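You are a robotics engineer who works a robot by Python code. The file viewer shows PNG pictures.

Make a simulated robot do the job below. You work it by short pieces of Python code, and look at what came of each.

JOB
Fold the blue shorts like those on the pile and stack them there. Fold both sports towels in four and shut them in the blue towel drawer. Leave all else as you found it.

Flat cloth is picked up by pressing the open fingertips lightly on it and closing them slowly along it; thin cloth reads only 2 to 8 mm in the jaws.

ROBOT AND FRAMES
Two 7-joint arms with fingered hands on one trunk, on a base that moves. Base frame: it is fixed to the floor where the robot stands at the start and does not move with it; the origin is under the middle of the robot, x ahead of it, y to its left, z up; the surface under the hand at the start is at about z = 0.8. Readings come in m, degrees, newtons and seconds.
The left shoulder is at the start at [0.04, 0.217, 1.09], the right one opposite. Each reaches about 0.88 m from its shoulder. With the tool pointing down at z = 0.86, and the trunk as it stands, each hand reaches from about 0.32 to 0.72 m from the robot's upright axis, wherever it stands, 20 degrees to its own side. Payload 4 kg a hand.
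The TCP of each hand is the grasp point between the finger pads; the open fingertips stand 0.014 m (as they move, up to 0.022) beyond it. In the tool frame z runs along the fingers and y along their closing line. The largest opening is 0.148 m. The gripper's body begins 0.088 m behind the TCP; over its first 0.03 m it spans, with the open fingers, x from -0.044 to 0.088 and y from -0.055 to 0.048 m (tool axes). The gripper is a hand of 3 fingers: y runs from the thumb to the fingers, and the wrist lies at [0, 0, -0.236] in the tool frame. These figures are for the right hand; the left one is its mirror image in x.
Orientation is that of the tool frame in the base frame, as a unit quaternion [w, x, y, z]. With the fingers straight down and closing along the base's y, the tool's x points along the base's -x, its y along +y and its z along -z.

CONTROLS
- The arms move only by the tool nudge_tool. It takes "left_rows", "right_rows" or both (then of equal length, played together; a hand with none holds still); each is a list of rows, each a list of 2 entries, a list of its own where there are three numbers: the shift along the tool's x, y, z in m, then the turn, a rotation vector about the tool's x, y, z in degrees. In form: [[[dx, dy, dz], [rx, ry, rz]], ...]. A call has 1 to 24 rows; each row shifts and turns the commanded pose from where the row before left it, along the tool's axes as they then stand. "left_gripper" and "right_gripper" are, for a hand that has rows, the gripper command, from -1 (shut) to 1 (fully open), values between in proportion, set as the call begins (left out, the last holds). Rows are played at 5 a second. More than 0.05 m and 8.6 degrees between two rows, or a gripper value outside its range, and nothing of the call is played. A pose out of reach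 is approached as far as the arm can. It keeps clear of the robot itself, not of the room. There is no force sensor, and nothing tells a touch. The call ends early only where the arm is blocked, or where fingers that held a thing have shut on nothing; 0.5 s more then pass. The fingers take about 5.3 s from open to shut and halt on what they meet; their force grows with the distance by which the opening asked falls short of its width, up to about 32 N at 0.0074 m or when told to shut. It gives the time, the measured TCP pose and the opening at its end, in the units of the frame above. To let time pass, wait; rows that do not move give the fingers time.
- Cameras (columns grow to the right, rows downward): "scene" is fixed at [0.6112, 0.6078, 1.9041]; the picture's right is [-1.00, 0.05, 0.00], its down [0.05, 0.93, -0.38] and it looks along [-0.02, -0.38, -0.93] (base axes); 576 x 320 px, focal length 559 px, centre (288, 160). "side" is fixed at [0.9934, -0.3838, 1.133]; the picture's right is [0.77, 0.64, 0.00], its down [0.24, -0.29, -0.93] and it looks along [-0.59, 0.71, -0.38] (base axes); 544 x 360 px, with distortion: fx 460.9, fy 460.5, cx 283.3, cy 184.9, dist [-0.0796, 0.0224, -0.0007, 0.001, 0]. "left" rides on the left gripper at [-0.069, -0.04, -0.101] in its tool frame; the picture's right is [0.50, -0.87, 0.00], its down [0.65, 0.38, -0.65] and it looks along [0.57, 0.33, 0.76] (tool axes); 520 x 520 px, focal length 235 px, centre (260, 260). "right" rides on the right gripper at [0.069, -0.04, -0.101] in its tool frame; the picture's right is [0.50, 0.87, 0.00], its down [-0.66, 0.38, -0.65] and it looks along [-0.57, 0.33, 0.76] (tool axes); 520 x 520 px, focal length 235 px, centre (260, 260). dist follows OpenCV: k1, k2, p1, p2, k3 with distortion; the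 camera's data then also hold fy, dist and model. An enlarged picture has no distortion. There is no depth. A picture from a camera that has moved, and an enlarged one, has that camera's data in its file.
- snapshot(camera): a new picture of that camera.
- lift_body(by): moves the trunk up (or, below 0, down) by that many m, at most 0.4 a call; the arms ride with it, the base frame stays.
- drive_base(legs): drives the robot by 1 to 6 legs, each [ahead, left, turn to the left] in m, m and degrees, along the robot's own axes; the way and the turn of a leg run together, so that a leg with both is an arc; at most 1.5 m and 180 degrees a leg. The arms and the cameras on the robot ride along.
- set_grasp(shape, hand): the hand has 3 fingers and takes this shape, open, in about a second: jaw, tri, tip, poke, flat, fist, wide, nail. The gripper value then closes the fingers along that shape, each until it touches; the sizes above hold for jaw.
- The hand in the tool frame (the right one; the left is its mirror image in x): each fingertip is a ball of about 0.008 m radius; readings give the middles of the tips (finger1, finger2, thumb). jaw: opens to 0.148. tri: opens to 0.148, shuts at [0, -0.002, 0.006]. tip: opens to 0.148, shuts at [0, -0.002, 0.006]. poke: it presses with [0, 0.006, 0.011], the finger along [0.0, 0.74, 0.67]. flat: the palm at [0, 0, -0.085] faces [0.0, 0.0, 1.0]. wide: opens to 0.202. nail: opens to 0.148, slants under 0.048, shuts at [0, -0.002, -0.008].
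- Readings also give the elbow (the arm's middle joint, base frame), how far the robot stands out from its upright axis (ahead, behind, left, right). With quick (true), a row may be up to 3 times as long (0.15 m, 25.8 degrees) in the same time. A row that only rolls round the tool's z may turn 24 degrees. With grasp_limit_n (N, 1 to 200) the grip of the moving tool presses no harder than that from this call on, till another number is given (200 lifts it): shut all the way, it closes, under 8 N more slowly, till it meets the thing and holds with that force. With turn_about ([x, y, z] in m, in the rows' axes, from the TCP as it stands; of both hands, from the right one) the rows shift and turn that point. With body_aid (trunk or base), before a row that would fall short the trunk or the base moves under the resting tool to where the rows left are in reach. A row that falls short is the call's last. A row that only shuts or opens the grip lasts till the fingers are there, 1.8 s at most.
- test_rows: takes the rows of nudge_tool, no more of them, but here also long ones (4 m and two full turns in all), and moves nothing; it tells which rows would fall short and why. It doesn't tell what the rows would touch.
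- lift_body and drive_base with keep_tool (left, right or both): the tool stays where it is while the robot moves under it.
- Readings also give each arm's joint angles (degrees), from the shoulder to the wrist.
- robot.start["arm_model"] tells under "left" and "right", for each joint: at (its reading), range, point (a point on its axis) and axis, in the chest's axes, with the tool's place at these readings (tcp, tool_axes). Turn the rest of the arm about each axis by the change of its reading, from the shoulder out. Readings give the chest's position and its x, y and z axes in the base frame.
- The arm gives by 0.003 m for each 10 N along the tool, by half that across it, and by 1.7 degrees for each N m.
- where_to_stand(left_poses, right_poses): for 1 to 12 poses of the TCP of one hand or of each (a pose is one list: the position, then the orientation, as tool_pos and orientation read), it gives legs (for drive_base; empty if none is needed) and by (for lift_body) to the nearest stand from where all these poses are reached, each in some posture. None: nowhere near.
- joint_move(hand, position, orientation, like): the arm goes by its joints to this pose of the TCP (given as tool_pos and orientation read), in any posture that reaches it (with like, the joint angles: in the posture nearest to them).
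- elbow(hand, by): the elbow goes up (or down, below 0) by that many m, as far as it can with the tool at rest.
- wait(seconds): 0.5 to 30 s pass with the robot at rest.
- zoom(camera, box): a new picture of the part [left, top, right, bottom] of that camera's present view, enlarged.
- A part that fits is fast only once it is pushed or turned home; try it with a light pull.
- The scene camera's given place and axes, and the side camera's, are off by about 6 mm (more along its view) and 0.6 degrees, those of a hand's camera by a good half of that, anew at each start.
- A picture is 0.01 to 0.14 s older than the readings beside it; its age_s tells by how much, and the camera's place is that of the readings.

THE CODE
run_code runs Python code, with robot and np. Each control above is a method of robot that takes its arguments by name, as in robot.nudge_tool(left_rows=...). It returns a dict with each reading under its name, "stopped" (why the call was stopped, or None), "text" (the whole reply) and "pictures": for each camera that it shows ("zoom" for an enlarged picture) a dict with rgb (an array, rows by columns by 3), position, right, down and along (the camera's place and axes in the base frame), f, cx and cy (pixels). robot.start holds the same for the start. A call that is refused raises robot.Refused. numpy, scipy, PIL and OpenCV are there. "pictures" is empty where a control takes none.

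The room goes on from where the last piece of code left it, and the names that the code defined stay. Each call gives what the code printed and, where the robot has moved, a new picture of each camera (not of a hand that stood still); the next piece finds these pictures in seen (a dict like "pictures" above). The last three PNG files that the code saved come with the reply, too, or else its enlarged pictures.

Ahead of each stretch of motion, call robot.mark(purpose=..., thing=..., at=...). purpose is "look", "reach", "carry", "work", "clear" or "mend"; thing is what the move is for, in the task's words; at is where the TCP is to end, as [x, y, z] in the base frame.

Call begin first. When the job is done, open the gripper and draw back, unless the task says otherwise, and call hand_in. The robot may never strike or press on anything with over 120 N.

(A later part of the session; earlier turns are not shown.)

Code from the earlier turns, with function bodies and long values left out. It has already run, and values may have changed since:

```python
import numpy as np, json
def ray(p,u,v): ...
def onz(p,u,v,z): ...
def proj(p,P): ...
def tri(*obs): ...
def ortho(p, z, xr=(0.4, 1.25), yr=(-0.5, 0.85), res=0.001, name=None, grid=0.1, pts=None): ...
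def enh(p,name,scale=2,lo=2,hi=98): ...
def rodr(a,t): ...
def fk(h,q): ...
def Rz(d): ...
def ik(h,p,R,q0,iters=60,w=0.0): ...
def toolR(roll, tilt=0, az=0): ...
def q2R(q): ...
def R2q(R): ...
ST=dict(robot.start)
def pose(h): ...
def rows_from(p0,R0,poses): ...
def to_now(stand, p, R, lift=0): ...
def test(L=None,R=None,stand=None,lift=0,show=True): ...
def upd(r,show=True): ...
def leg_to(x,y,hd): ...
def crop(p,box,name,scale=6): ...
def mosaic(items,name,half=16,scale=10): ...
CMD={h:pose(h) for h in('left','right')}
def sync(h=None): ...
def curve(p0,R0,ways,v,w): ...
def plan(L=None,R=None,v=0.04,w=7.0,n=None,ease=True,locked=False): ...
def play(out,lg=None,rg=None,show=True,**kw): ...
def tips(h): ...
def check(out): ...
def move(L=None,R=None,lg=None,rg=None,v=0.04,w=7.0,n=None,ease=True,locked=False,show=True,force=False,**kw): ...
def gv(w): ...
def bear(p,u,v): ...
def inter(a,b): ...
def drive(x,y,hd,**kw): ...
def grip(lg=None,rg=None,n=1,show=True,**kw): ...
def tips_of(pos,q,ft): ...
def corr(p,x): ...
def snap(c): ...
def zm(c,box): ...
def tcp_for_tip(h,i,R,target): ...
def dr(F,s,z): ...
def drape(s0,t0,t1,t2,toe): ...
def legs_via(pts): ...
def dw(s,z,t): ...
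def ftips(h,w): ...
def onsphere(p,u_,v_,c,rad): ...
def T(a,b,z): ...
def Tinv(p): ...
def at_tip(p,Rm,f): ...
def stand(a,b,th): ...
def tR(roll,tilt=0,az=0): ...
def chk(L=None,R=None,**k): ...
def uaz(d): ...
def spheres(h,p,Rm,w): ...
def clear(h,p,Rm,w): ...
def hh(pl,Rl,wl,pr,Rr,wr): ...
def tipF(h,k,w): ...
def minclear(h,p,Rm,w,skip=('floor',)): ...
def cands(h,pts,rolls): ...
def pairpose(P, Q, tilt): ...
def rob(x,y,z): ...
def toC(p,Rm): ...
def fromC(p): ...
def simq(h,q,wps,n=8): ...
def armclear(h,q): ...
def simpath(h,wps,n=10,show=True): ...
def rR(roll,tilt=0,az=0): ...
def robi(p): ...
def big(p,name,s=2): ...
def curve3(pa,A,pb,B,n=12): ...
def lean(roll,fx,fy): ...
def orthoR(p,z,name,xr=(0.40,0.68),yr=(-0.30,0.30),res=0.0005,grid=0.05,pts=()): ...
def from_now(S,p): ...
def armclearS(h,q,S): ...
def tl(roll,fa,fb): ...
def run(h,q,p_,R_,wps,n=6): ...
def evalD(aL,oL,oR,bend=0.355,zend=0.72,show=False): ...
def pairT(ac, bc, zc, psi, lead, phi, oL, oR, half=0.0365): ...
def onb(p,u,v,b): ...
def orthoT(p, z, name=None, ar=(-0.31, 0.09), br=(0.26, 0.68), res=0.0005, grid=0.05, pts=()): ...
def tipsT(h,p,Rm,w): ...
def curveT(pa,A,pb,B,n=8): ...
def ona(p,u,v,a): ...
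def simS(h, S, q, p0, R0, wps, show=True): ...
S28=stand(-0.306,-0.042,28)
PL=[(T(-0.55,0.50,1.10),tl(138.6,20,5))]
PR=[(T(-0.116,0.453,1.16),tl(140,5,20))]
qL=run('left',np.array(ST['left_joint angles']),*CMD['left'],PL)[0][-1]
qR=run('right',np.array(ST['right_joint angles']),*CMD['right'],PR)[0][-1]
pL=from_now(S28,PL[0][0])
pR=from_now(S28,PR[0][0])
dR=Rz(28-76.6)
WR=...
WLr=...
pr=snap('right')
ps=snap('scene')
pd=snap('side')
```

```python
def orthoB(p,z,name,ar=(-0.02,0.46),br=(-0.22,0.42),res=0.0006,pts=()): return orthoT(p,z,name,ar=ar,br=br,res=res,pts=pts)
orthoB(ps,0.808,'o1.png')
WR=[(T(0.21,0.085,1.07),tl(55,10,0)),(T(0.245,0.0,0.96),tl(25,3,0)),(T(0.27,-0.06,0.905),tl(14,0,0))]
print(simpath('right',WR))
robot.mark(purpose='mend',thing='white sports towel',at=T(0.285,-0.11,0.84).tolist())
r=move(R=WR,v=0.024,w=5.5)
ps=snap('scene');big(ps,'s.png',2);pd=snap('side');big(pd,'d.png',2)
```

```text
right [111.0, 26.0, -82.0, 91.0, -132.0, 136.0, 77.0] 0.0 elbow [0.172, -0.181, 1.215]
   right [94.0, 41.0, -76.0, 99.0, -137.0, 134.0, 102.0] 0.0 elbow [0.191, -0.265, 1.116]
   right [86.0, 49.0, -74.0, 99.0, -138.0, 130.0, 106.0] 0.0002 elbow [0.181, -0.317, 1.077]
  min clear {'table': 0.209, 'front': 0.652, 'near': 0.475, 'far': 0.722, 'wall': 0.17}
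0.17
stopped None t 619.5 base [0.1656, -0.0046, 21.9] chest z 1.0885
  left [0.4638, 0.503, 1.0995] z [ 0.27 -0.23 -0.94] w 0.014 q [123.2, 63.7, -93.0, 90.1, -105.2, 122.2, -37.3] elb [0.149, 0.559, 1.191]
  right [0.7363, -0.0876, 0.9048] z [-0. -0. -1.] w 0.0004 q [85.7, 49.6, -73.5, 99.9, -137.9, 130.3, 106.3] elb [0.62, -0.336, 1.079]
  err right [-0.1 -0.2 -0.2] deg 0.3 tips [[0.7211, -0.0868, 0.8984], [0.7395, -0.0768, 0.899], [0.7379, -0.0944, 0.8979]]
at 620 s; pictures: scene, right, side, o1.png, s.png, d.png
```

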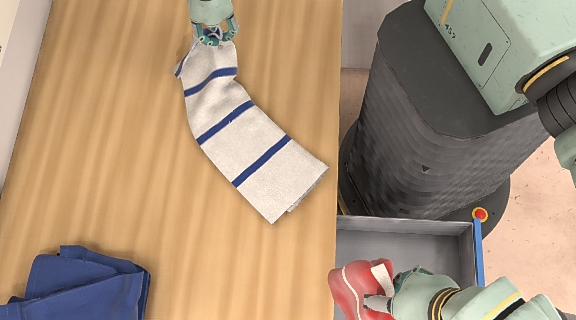

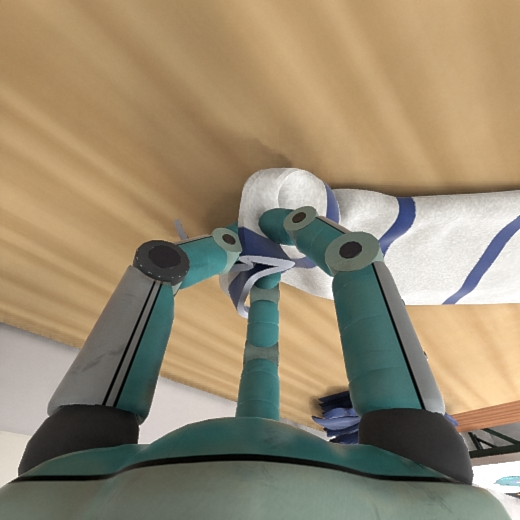

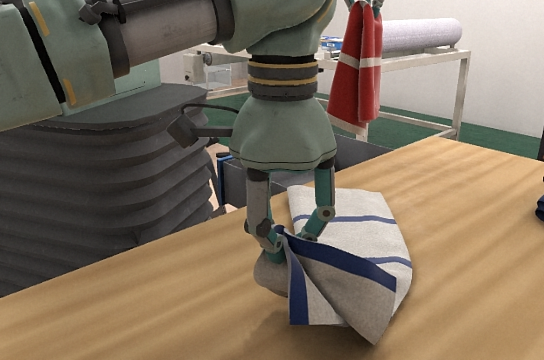

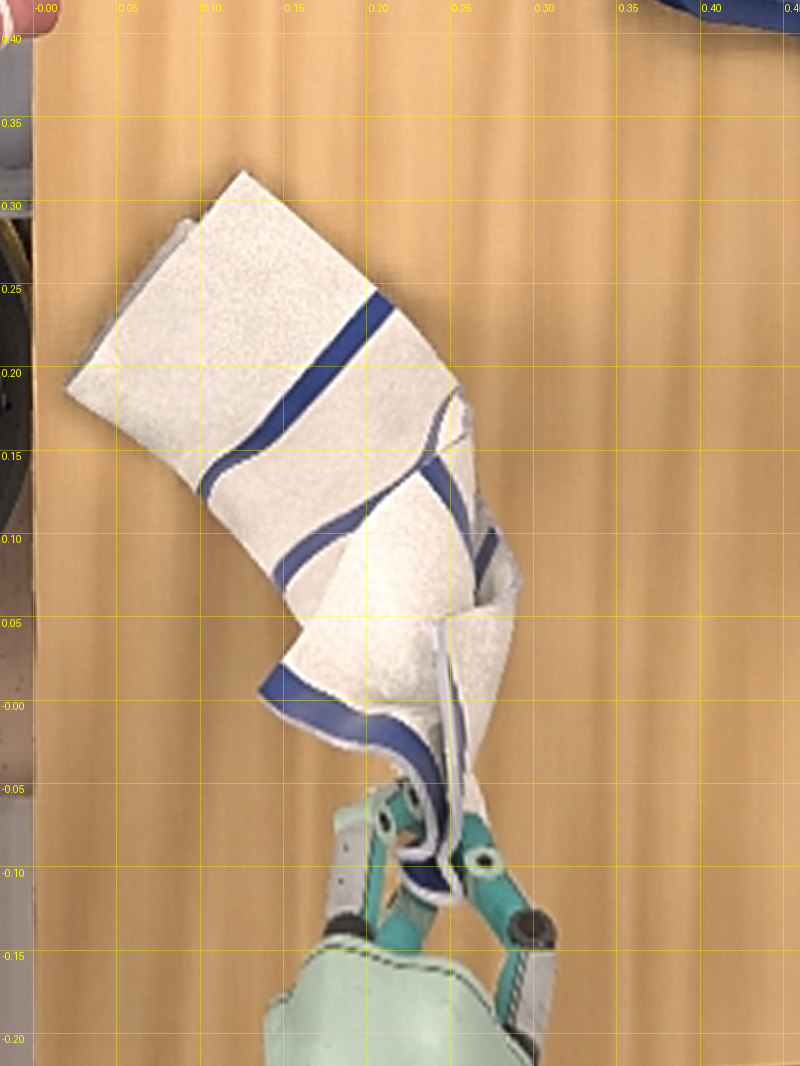

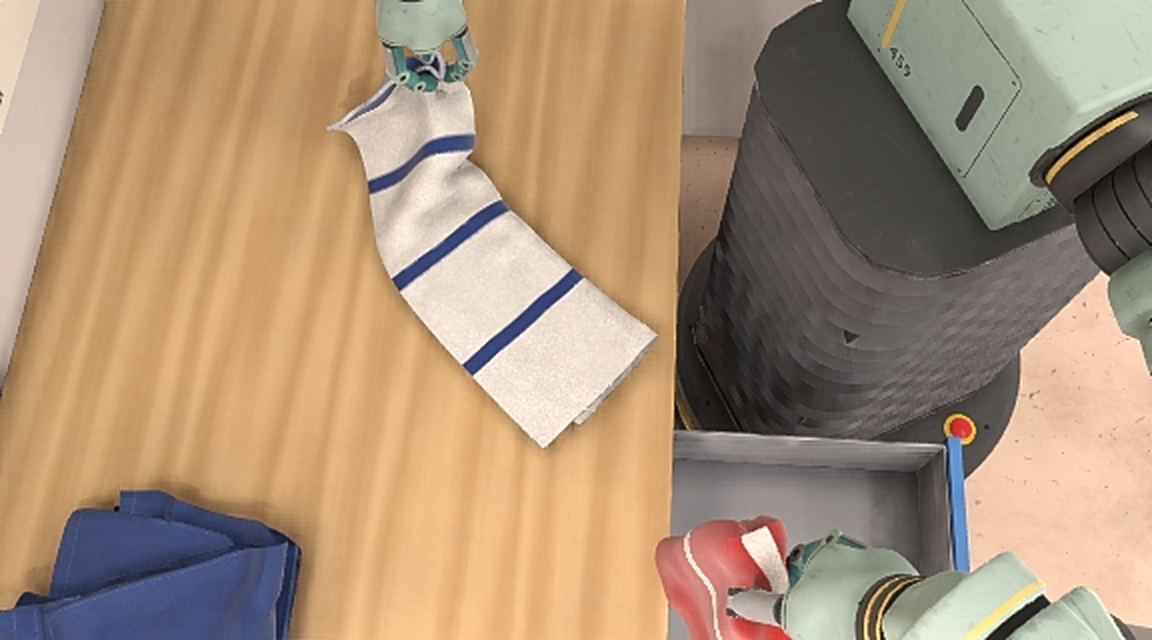

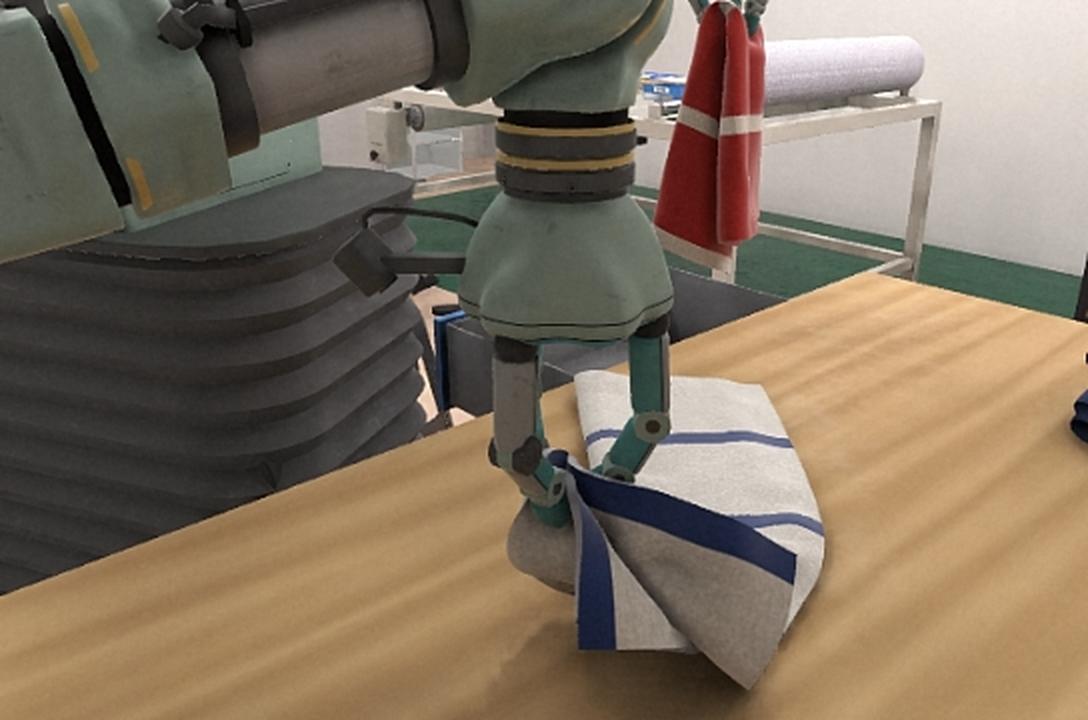

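```python
WR=[(T(0.277,-0.095,0.875),tl(16,-6,12)),(T(0.278,-0.125,0.845),tl(18,-10,24))]
WLr=[(T(-0.07,0.52,0.975),tl(90,15,-12))]
print(simpath('right',WR),simpath('left',WLr))
r=move(L=WLr,R=WR,v=0.02,w=5.5,show=False)
out=plan(R=[(T(0.279,-0.135,0.85),tl(18,-10,24))],n=6,ease=False)
r=play(out,rg=gv(0.04),show=False)
r=move(R=[(T(0.29,-0.16,0.885),tl(25,-6,16)),(T(0.31,-0.15,0.93),tl(45,0,5))],v=0.022,w=6)
ps=snap('scene');orthoB(ps,0.808,'o1.png');pd=snap('side');big(pd,'d.png',2);pr=snap('right');big(pr,'r.png',2)
```

```text
right [74.0, 58.0, -63.0, 97.0, -126.0, 118.0, 100.0] 0.0 elbow [0.156, -0.374, 1.04]
   right [61.0, 65.0, -54.0, 93.0, -112.0, 105.0, 92.0] 0.0 elbow [0.125, -0.418, 1.016]
  min clear {'table': 0.148, 'front': 0.675, 'near': 0.485, 'far': 0.772, 'wall': 0.069}
   left [108.0, 70.0, -94.0, 96.0, -103.0, 106.0, -34.0] 0.0 elbow [-0.4, 0.532, 1.136]
  min clear {'table': 0.359, 'front': 0.308, 'near': 0.342, 'far': 0.334, 'wall': 0.91}
0.069 0.308
stopped None t 627.1 base [0.1656, -0.0046, 21.9] chest z 1.0885
  left [0.4576, 0.5238, 0.9757] z [ 0.24 -0.23 -0.94] w 0.014 q [107.9, 70.7, -92.9, 97.3, -103.9, 106.2, -33.4] elb [0.126, 0.572, 1.134]
  right [0.7672, -0.1812, 0.9297] z [ 0.01  0.09 -1.  ] w 0.041 q [87.5, 61.6, -71.7, 94.4, -132.8, 127.2, 60.8] elb [0.583, -0.403, 1.09]
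  err right [ 0.3 -0.1 -0.3] deg 0.1 tips [[0.7389, -0.1857, 0.9239], [0.7771, -0.1547, 0.9259], [0.7852, -0.2022, 0.9218]]
at 627 s; pictures: scene, right, left, side, o1.png, d.png, r.png
```

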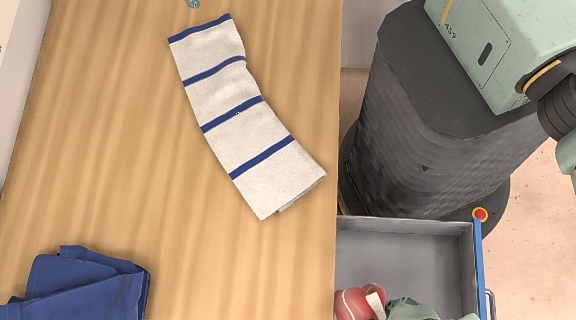

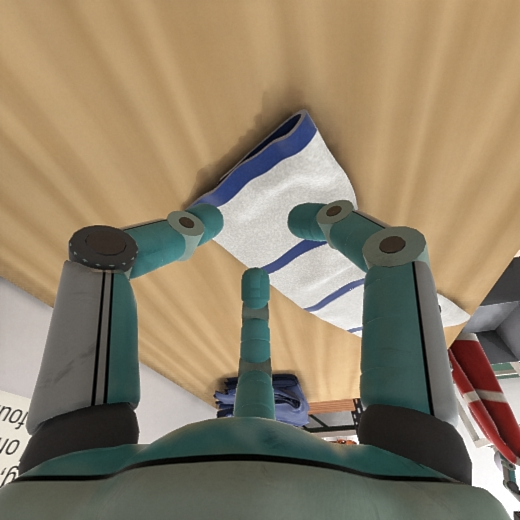

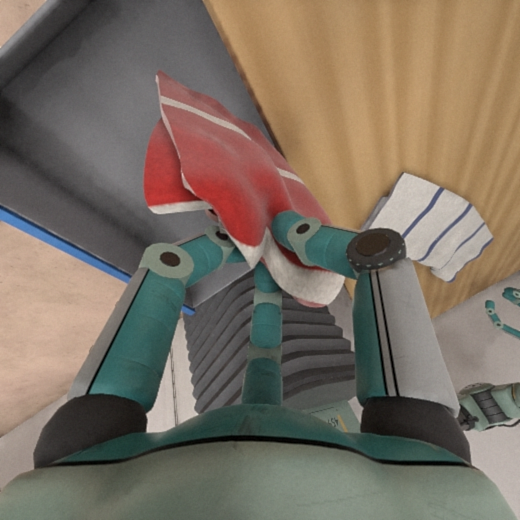

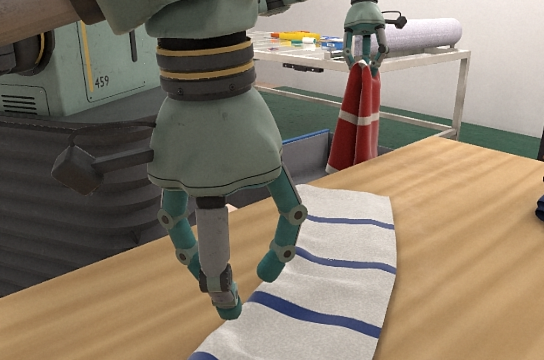

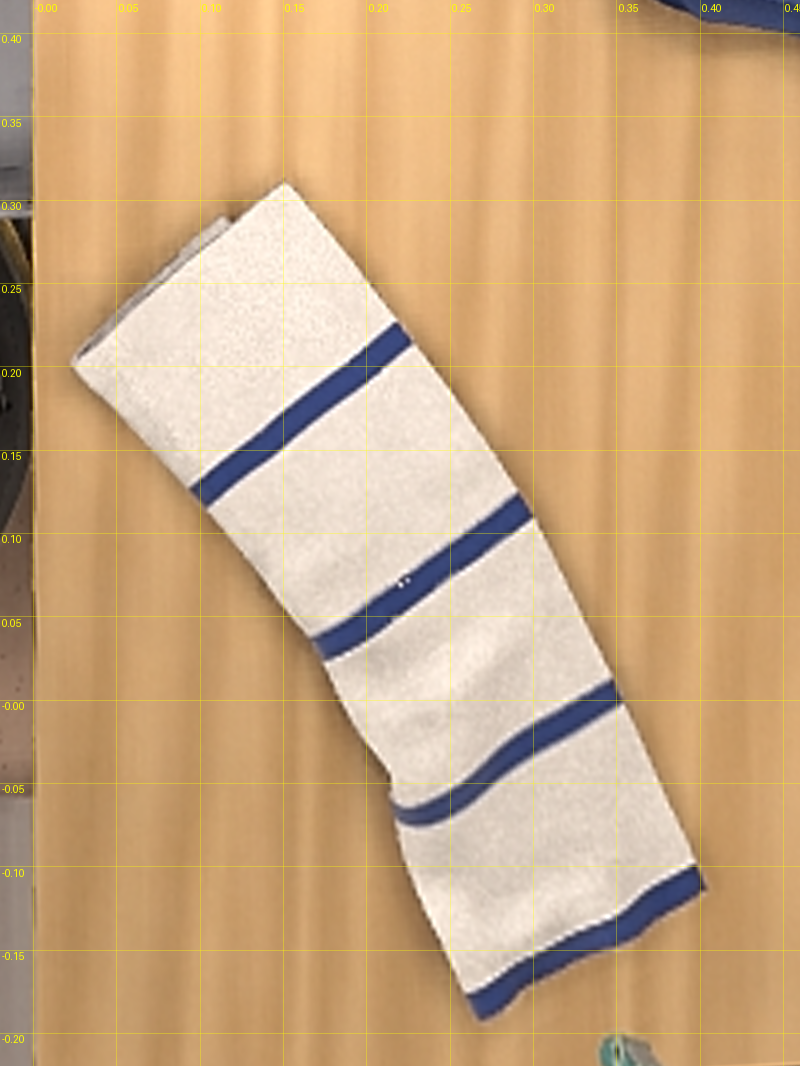

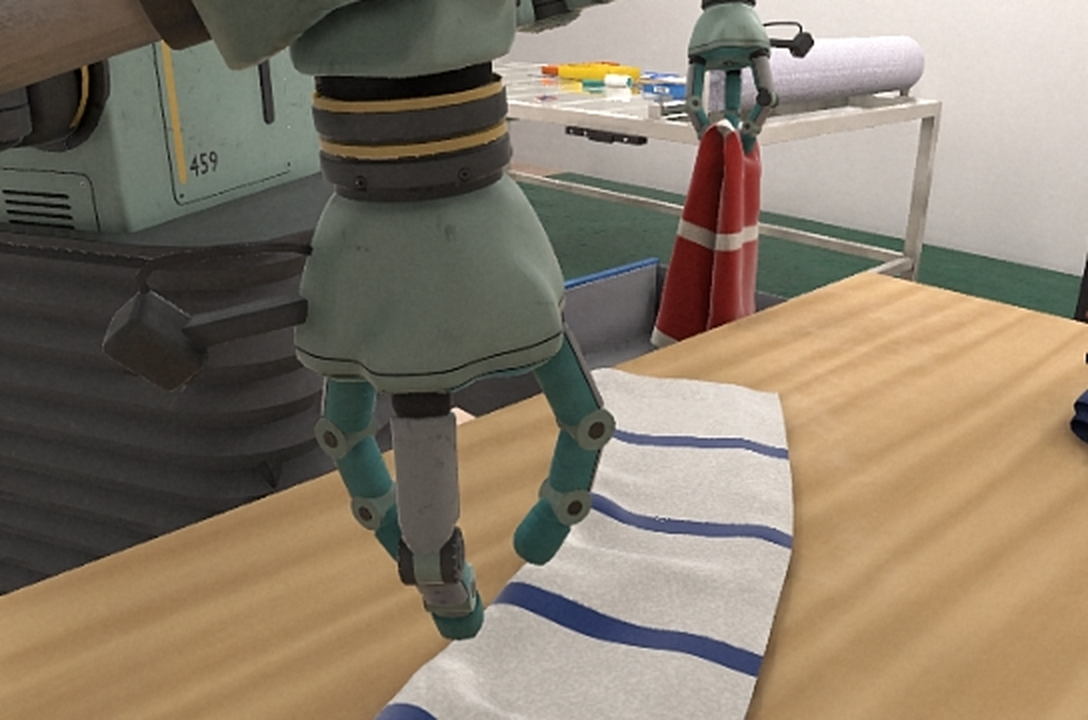

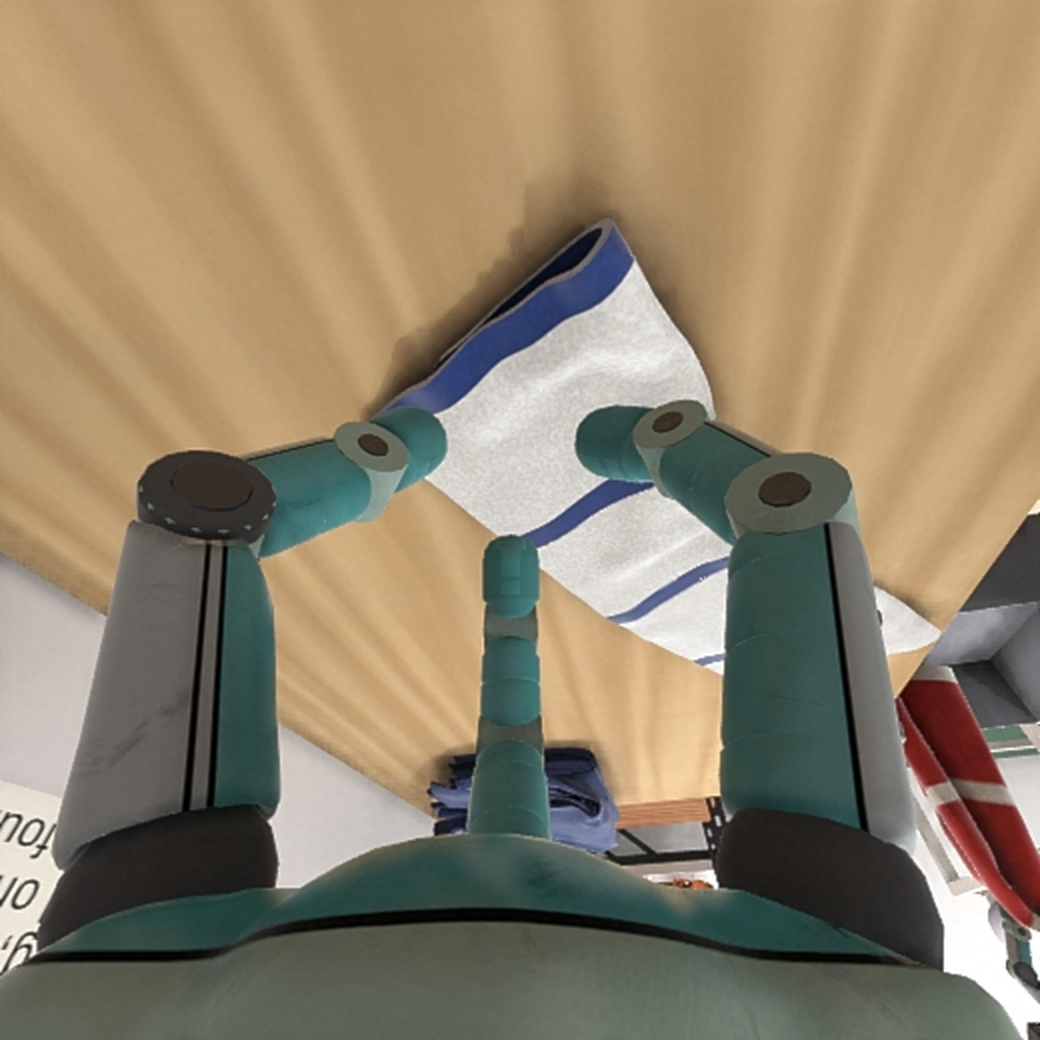

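```python
WLr=[(T(0.0,0.52,0.945),tl(90,15,-11)),(T(0.10,0.52,0.885),tl(90,18,-8)),(T(0.2,0.52,0.853),tl(90,25,-4)),(T(0.245,0.52,0.848),tl(90,28,-2))]
print(simpath('left',WLr))
robot.mark(purpose='mend',thing='red sports towel',at=WLr[-1][0].tolist())
r=move(L=WLr,v=0.02,w=5)
pl=snap('left');big(pl,'l.png',2);ps=snap('scene');pd=snap('side')
uv=proj(pd,T(0.13,0.52,0.84));z3=zm('side',[int(uv[0])-90,max(0,int(uv[1])-60),min(544,int(uv[0])+90),int(uv[1])+60]);big(z3,'z3.png',2)
```

```text
left [102.0, 60.0, -93.0, 87.0, -104.0, 99.0, -31.0] 0.0002 elbow [-0.336, 0.532, 1.131]
   left [93.0, 47.0, -92.0, 73.0, -105.0, 87.0, -28.0] 0.0 elbow [-0.249, 0.514, 1.102]
   left [87.0, 33.0, -89.0, 55.0, -106.0, 75.0, -29.0] 0.0001 elbow [-0.172, 0.475, 1.075]
   left [86.0, 25.0, -87.0, 42.0, -105.0, 72.0, -33.0] 0.0002 elbow [-0.132, 0.444, 1.067]
  min clear {'table': 0.196, 'front': 0.253, 'near': 0.271, 'far': 0.26, 'wall': 0.861}
0.196
stopped None t 631.5 base [0.1656, -0.0046, 21.9] chest z 1.0885
  left [0.7713, 0.4909, 0.8486] z [ 0.46 -0.08 -0.88] w 0.014 q [86.2, 27.0, -86.7, 46.2, -106.8, 72.0, -30.7] elb [0.381, 0.464, 1.068]
  right [0.7674, -0.1819, 0.9294] z [ 0.01  0.09 -1.  ] w 0.041 q [87.4, 61.7, -71.6, 94.6, -132.7, 127.2, 61.0] elb [0.582, -0.404, 1.09]
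  err left [ 0.1 -1.2  0.6] deg 0.2 tips [[0.7676, 0.4921, 0.8418], [0.7711, 0.4734, 0.8444], [0.7886, 0.4885, 0.8514]]
at 631 s; pictures: scene, left, side, l.png, z3.png
```

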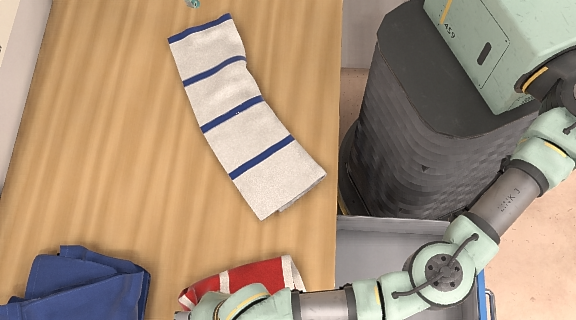

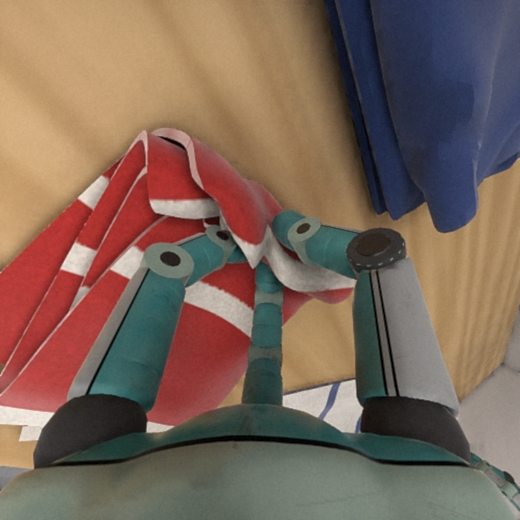

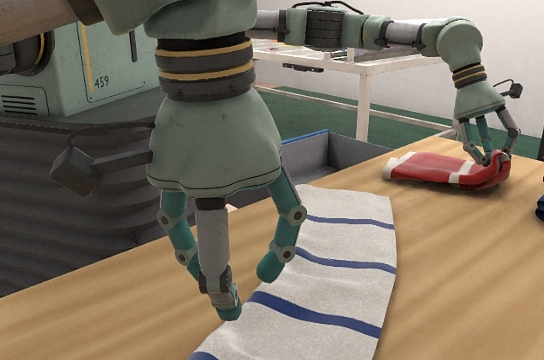

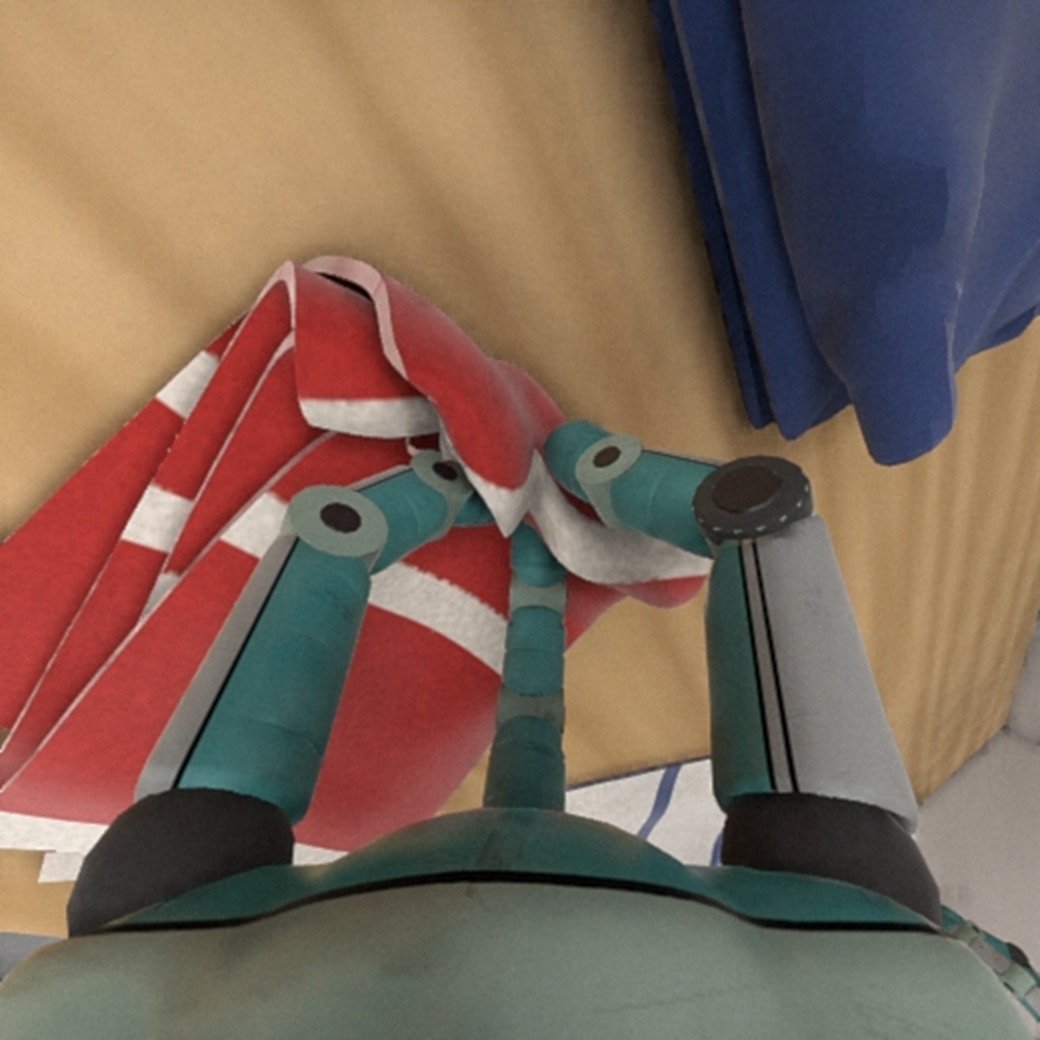

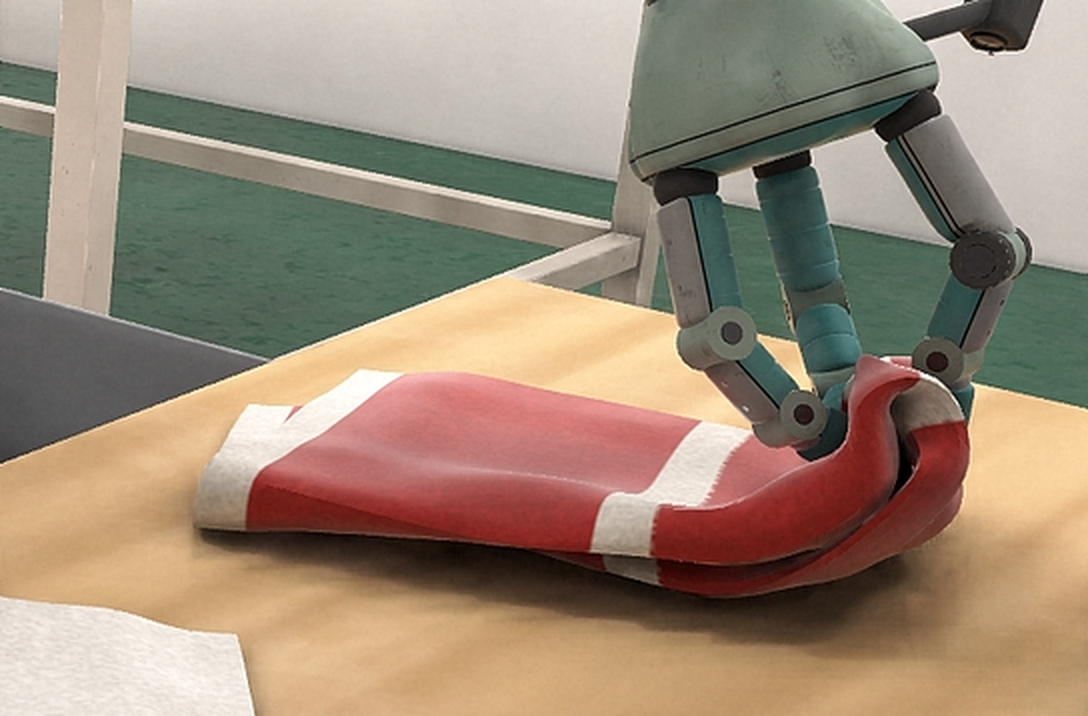

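```python
robot.mark(purpose='clear',thing='red sports towel',at=T(0.2,0.47,0.95).tolist())
out=plan(L=[(T(0.258,0.52,0.846),tl(90,29,-2))],n=6,ease=False)
r=play(out,lg=gv(0.045),show=False)
W=[(T(0.262,0.515,0.885),tl(90,29,-2)),(T(0.21,0.47,0.95),tl(100,20,0))]
print(simpath('left',W))
r=move(L=W,v=0.025,w=6)
pl=snap('left');big(pl,'l.png',2);orthoB(pl,0.81,'o1.png',ar=(-0.05,0.40),br=(0.33,0.72))
zs=zm('scene',[150,0,350,240]);orthoB(zs,0.808,'o2.png')
```

```text
left [89.0, 23.0, -86.0, 38.0, -105.0, 75.0, -36.0] 0.0001 elbow [-0.116, 0.432, 1.086]
   left [99.0, 28.0, -93.0, 59.0, -111.0, 90.0, -13.0] 0.0 elbow [-0.148, 0.454, 1.143]
  min clear {'table': 0.196, 'front': 0.264, 'near': 0.267, 'far': 0.262, 'wall': 0.853}
0.196
stopped None t 634.8 base [0.1656, -0.0046, 21.9] chest z 1.0885
  left [0.7311, 0.4446, 0.9507] z [ 0.34 -0.03 -0.94] w 0.0464 q [100.0, 29.0, -93.4, 61.5, -111.4, 89.7, -11.6] elb [0.368, 0.472, 1.146]
  right [0.7676, -0.182, 0.9293] z [ 0.01  0.09 -1.  ] w 0.041 q [87.4, 61.7, -71.6, 94.6, -132.7, 127.2, 60.9] elb [0.582, -0.404, 1.09]
  err left [-0.1 -1.3  0.7] deg 0.2 tips [[0.716, 0.4695, 0.9379], [0.7207, 0.4167, 0.9415], [0.7628, 0.4461, 0.956]]
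at 635 s; pictures: scene, left, side, l.png, o1.png, o2.png
```

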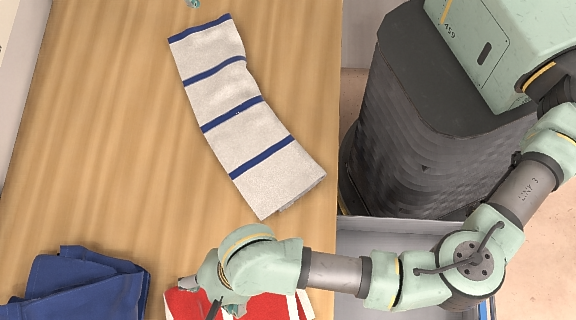

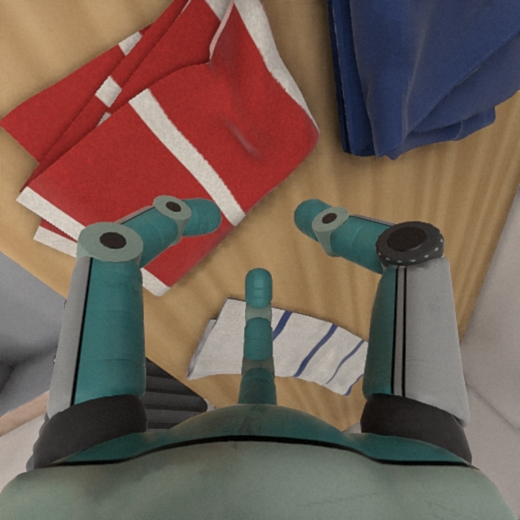

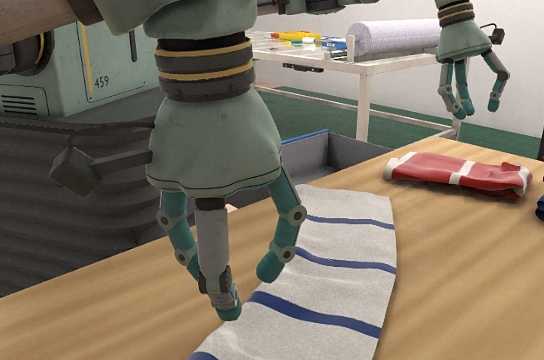

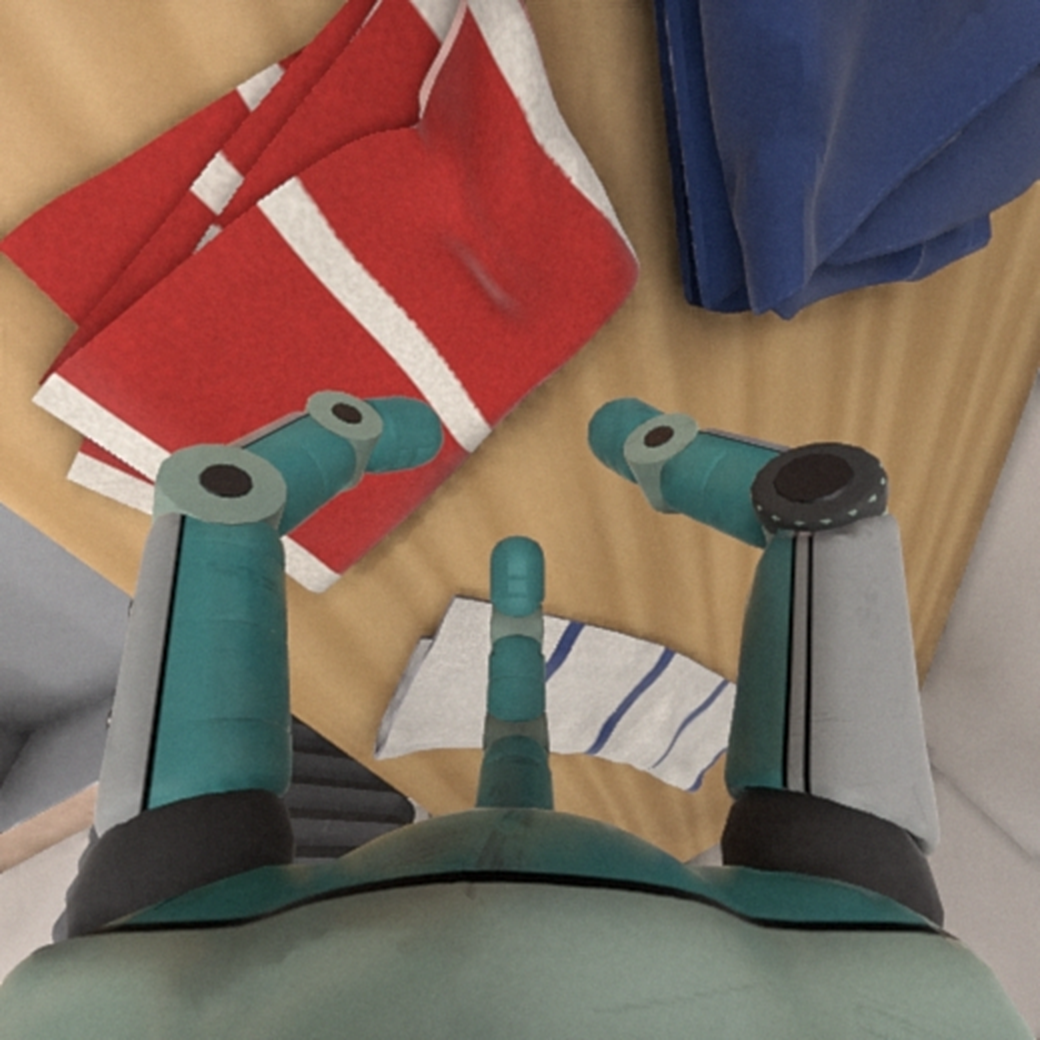

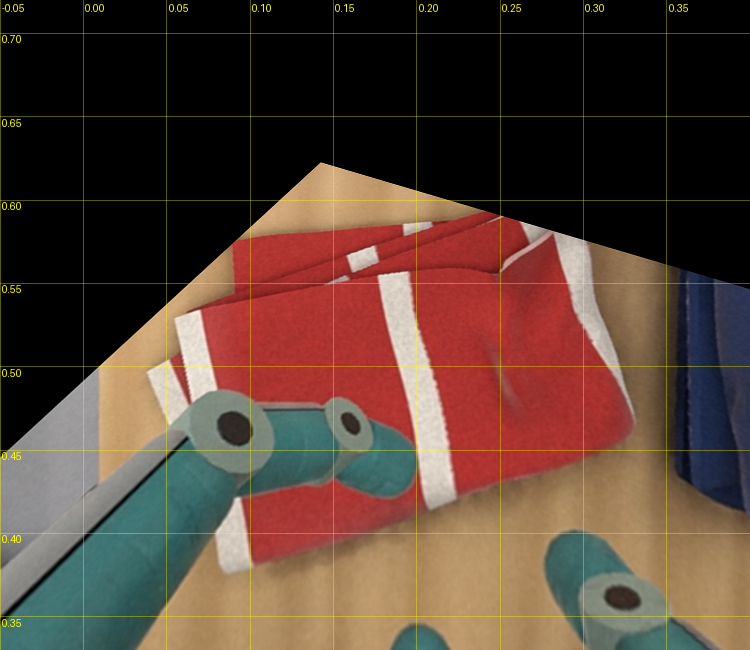

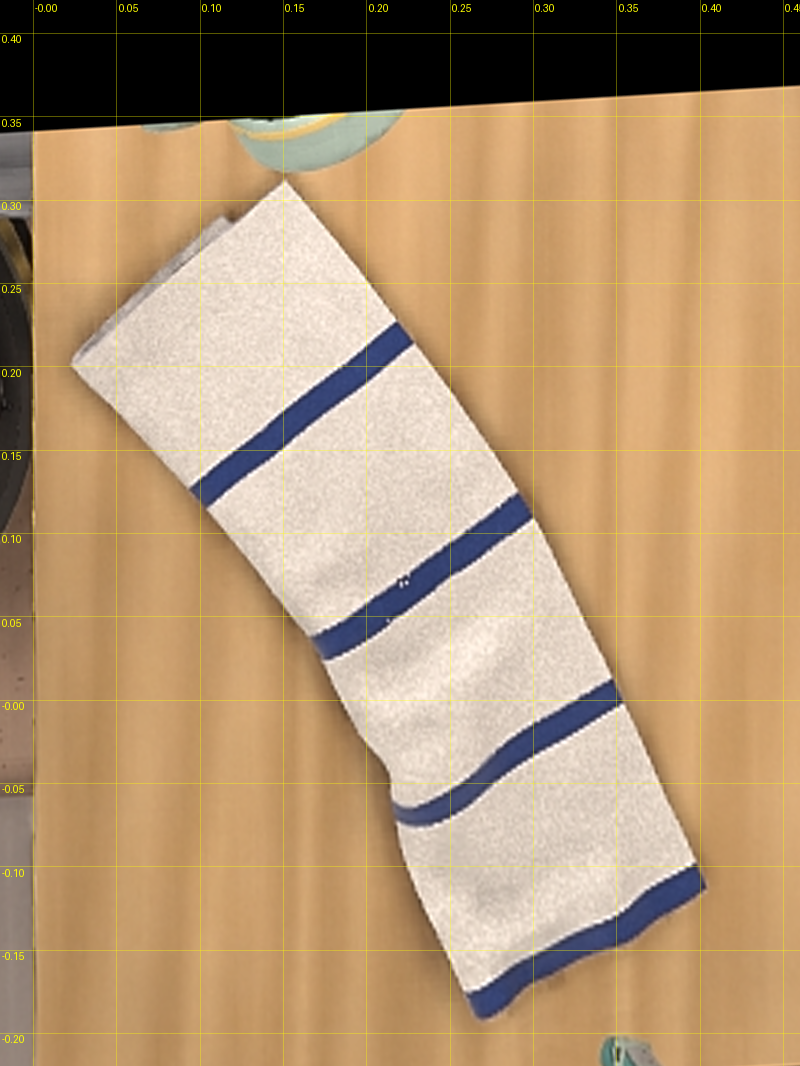

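```python
import types,linecache
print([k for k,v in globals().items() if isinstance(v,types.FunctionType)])
ks=[k for k in linecache.cache if not k.startswith('/')];print(len(ks),ks[:3],ks[-3:])
pr=snap('right');z7=zm('right',[160,90,340,270]);orthoB(z7,0.805,'o1.png',ar=(0.22,0.46),br=(-0.24,0.0),res=0.0003)
```

```text
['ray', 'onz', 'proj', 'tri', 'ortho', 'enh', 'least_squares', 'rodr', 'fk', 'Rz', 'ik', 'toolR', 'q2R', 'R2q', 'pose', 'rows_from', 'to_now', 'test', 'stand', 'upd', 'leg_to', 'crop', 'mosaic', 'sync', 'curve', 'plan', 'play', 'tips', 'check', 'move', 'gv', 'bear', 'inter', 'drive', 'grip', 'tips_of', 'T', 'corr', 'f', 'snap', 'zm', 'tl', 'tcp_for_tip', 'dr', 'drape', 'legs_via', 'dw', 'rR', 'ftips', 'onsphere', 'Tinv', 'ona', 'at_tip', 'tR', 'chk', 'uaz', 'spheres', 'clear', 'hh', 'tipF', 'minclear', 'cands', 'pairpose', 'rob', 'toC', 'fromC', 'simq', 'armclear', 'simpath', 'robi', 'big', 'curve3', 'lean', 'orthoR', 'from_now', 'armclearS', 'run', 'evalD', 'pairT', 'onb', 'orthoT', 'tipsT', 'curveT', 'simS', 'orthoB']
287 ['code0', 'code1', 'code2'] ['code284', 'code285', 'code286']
at 635 s; pictures: o1.png
```

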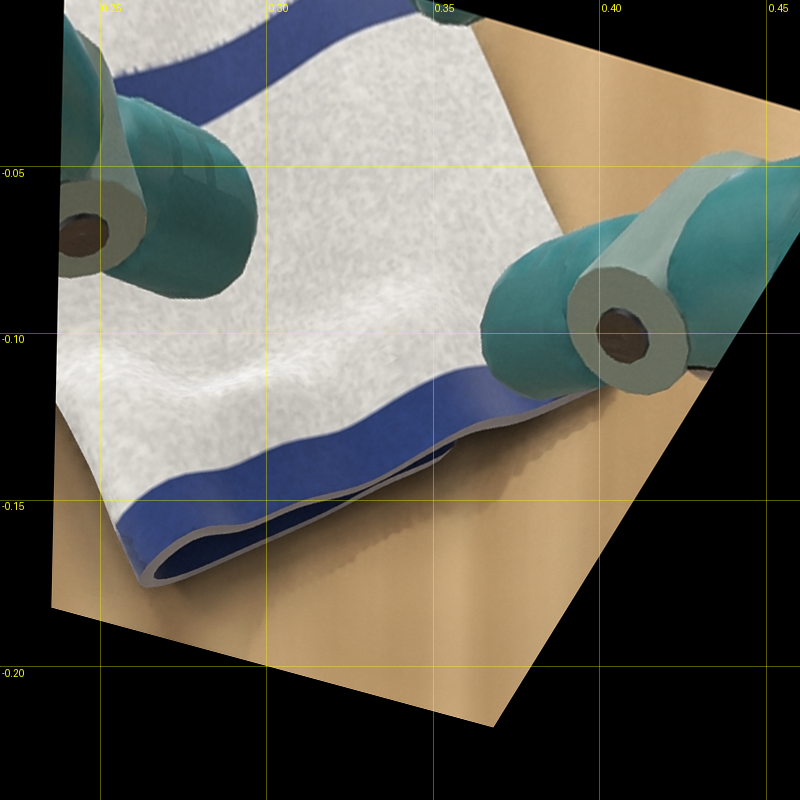

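```python
def u2(az): return np.array([np.cos(np.radians(az)),np.sin(np.radians(az))])
cL=np.array([0.151,0.311]);cR=np.array([0.403,-0.112])
gL=cL+0.036*u2(-51)+0.012*u2(219);gR=cR+0.036*u2(115)+0.012*u2(205)
RL=tl(129,0,0);RR=tl(115,0,0)
WL=[(T(0.175,0.34,0.91),tl(118,6,0)),(T(*gL,0.845),RL)];WR=[(T(0.36,-0.105,0.905),tl(92,0,0)),(T(*gR,0.845),RR)]
print(simpath('left',WL),simpath('right',WR))
robot.mark(purpose='mend',thing='white sports towel',at=T(*gL,0.8135).tolist())
r=move(L=WL,R=WR,lg=gv(0.04),rg=gv(0.04),v=0.025,w=7)
pl=snap('left');pr=snap('right')
orthoB(pl,0.805,'o1.png',ar=(0.05,0.25),br=(0.19,0.39),res=0.0003,pts=[t[:2] for t in tipsT('left',*CMD['left'],0.04)])
orthoB(pr,0.805,'o2.png',ar=(0.27,0.47),br=(-0.19,0.01),res=0.0003,pts=[t[:2] for t in tipsT('right',*CMD['right'],0.04)])
```

```text
left [99.0, 22.0, -97.0, 74.0, -114.0, 101.0, 21.0] 0.0 elbow [-0.116, 0.425, 1.143]
   left [93.0, 15.0, -97.0, 76.0, -117.0, 102.0, 39.0] 0.0002 elbow [-0.086, 0.397, 1.105]
  min clear {'table': 0.221, 'front': 0.295, 'near': 0.268, 'far': 0.353, 'wall': 0.771}
   right [93.0, 49.0, -84.0, 77.0, -131.0, 121.0, 13.0] 0.0001 elbow [0.182, -0.317, 1.103]
   right [87.0, 45.0, -86.0, 71.0, -129.0, 111.0, -7.0] 0.0 elbow [0.189, -0.291, 1.076]
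  min clear {'table': 0.208, 'front': 0.664, 'near': 0.508, 'far': 0.794, 'wall': 0.105}
0.221 0.105
stopped None t 638.3 base [0.1656, -0.0046, 21.9] chest z 1.0885
  left [0.666, 0.2549, 0.8458] z [ 0.  0. -1.] w 0.0392 q [93.7, 15.3, -97.4, 77.3, -117.1, 101.9, 41.1] elb [0.428, 0.406, 1.109]
  right [0.8406, -0.123, 0.8447] z [-0.  0. -1.] w 0.041 q [87.7, 45.8, -86.6, 72.3, -128.1, 110.9, -6.5] elb [0.629, -0.312, 1.08]
  err left [ 0.2 -2.2  0.8] deg 0.3 tips [[0.6421, 0.2676, 0.8396], [0.6674, 0.227, 0.8396], [0.6892, 0.2709, 0.8396]]
  err right [ 0.4 -0.3 -0.3] deg 0.1 tips [[0.8356, -0.1513, 0.8395], [0.8195, -0.1048, 0.8387], [0.8671, -0.1136, 0.8385]]
at 638 s; pictures: scene, right, left, side, o1.png, o2.png
```

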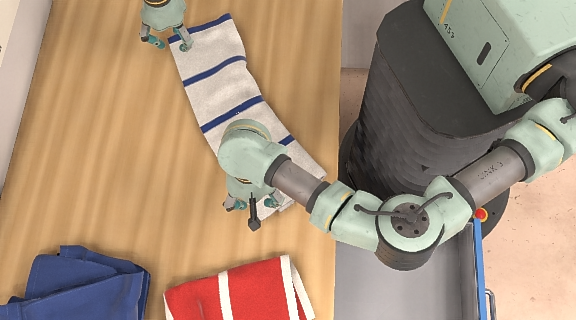

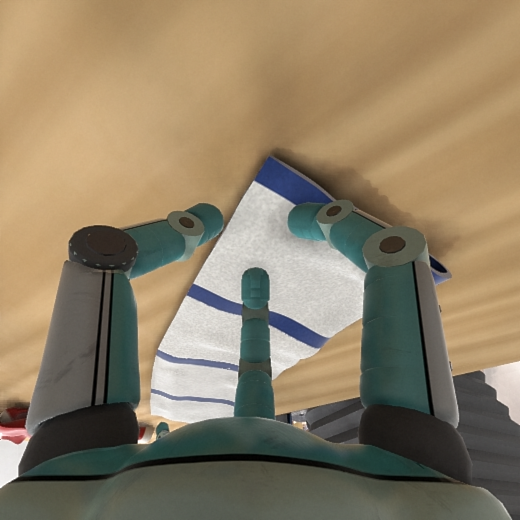

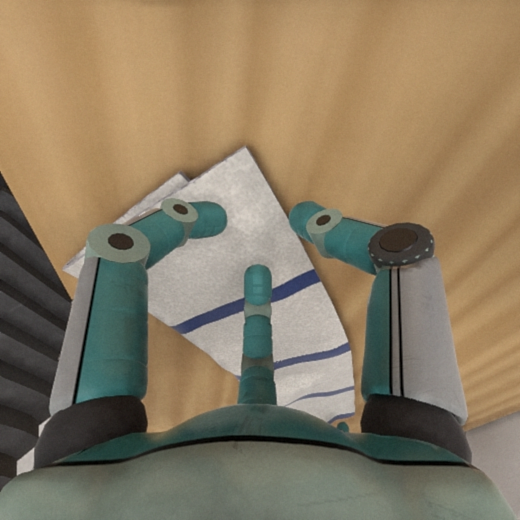

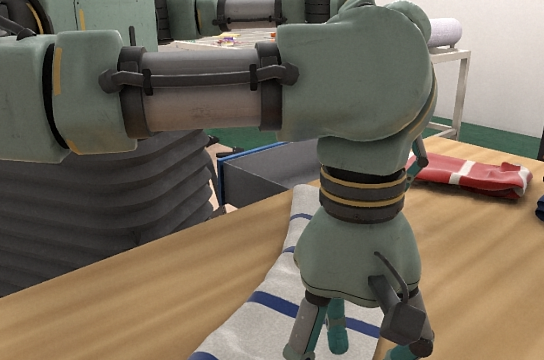

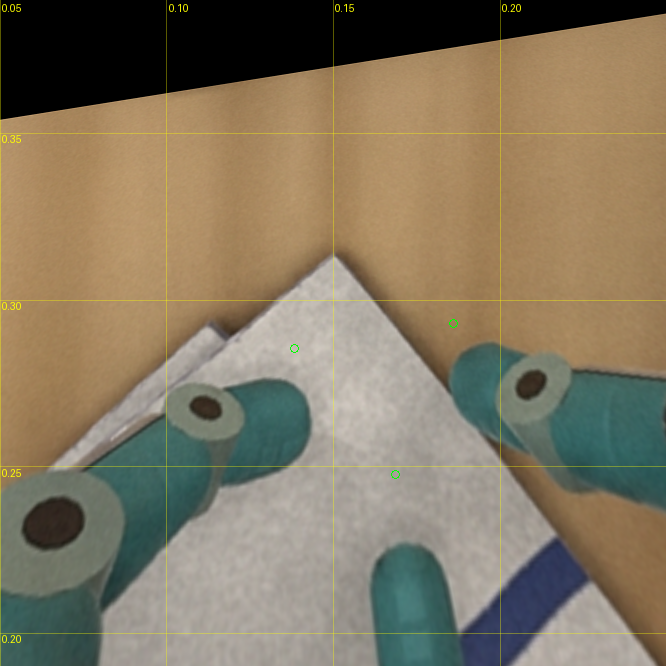

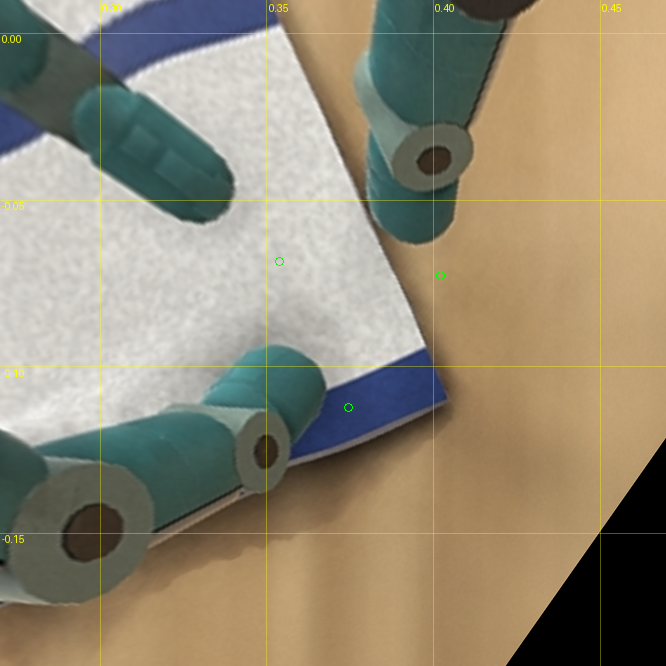

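```python
r=move(L=[(T(*gL,0.8138),RL)],R=[(T(*gR,0.8138),RR)],v=0.011)
gL2=gL+0.011*u2(-51);gR2=gR+0.011*u2(115)
out=plan(L=[(T(*gL2,0.8138),RL)],R=[(T(*gR2,0.8138),RR)],n=7,ease=False)
for h in out: out[h]+=[out[h][-1]]*3
r=play(out,lg=-0.98,rg=-0.98,grasp_limit_n=20)
zl=zm('left',[150,130,370,350]);zr=zm('right',[150,130,370,350]);big(zl,'l.png',1);big(zr,'r.png',1)
```

```text
stopped None t 639.6 base [0.1656, -0.0046, 21.9] chest z 1.0887
  left [0.666, 0.2547, 0.8182] z [ 0. -0. -1.] w 0.0403 q [90.8, 15.1, -97.8, 76.5, -118.1, 99.3, 41.9] elb [0.429, 0.405, 1.09]
  right [0.8401, -0.1224, 0.8176] z [-0.    0.01 -1.  ] w 0.0414 q [84.3, 45.3, -85.9, 71.4, -127.9, 107.5, -5.4] elb [0.629, -0.31, 1.064]
  err left [ 0.2 -2.4  4.4] deg 0.2 tips [[0.6421, 0.2673, 0.8118], [0.6666, 0.2264, 0.8131], [0.6892, 0.2708, 0.8119]]
  err right [-0.1  0.3  3.8] deg 0.4 tips [[0.8351, -0.1507, 0.8123], [0.8185, -0.1044, 0.8131], [0.8666, -0.113, 0.8113]]
stopped None t 642.1 base [0.1657, -0.0046, 21.9] chest z 1.0886
  left [0.6721, 0.2457, 0.8173] z [ 0.  0. -1.] w 0.0032 q [90.7, 13.3, -97.8, 74.8, -118.1, 99.3, 42.0] elb [0.435, 0.396, 1.089]
  right [0.838, -0.1112, 0.8182] z [ 0.  0. -1.] w 0.0 q [84.4, 44.5, -85.9, 72.1, -128.3, 107.5, -3.8] elb [0.631, -0.305, 1.064]
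  err left [ 0.3 -2.2  3.5] deg 0.2 tips [[0.6642, 0.2486, 0.8135], [0.6717, 0.2303, 0.8133], [0.6737, 0.247, 0.8118]]
  err right [1.4 1.1 4.4] deg 0.2 tips [[0.8345, -0.1233, 0.8125], [0.8298, -0.1052, 0.8132], [0.8422, -0.1094, 0.8105]]
at 642 s; pictures: scene, right, left, side, l.png, r.png
```

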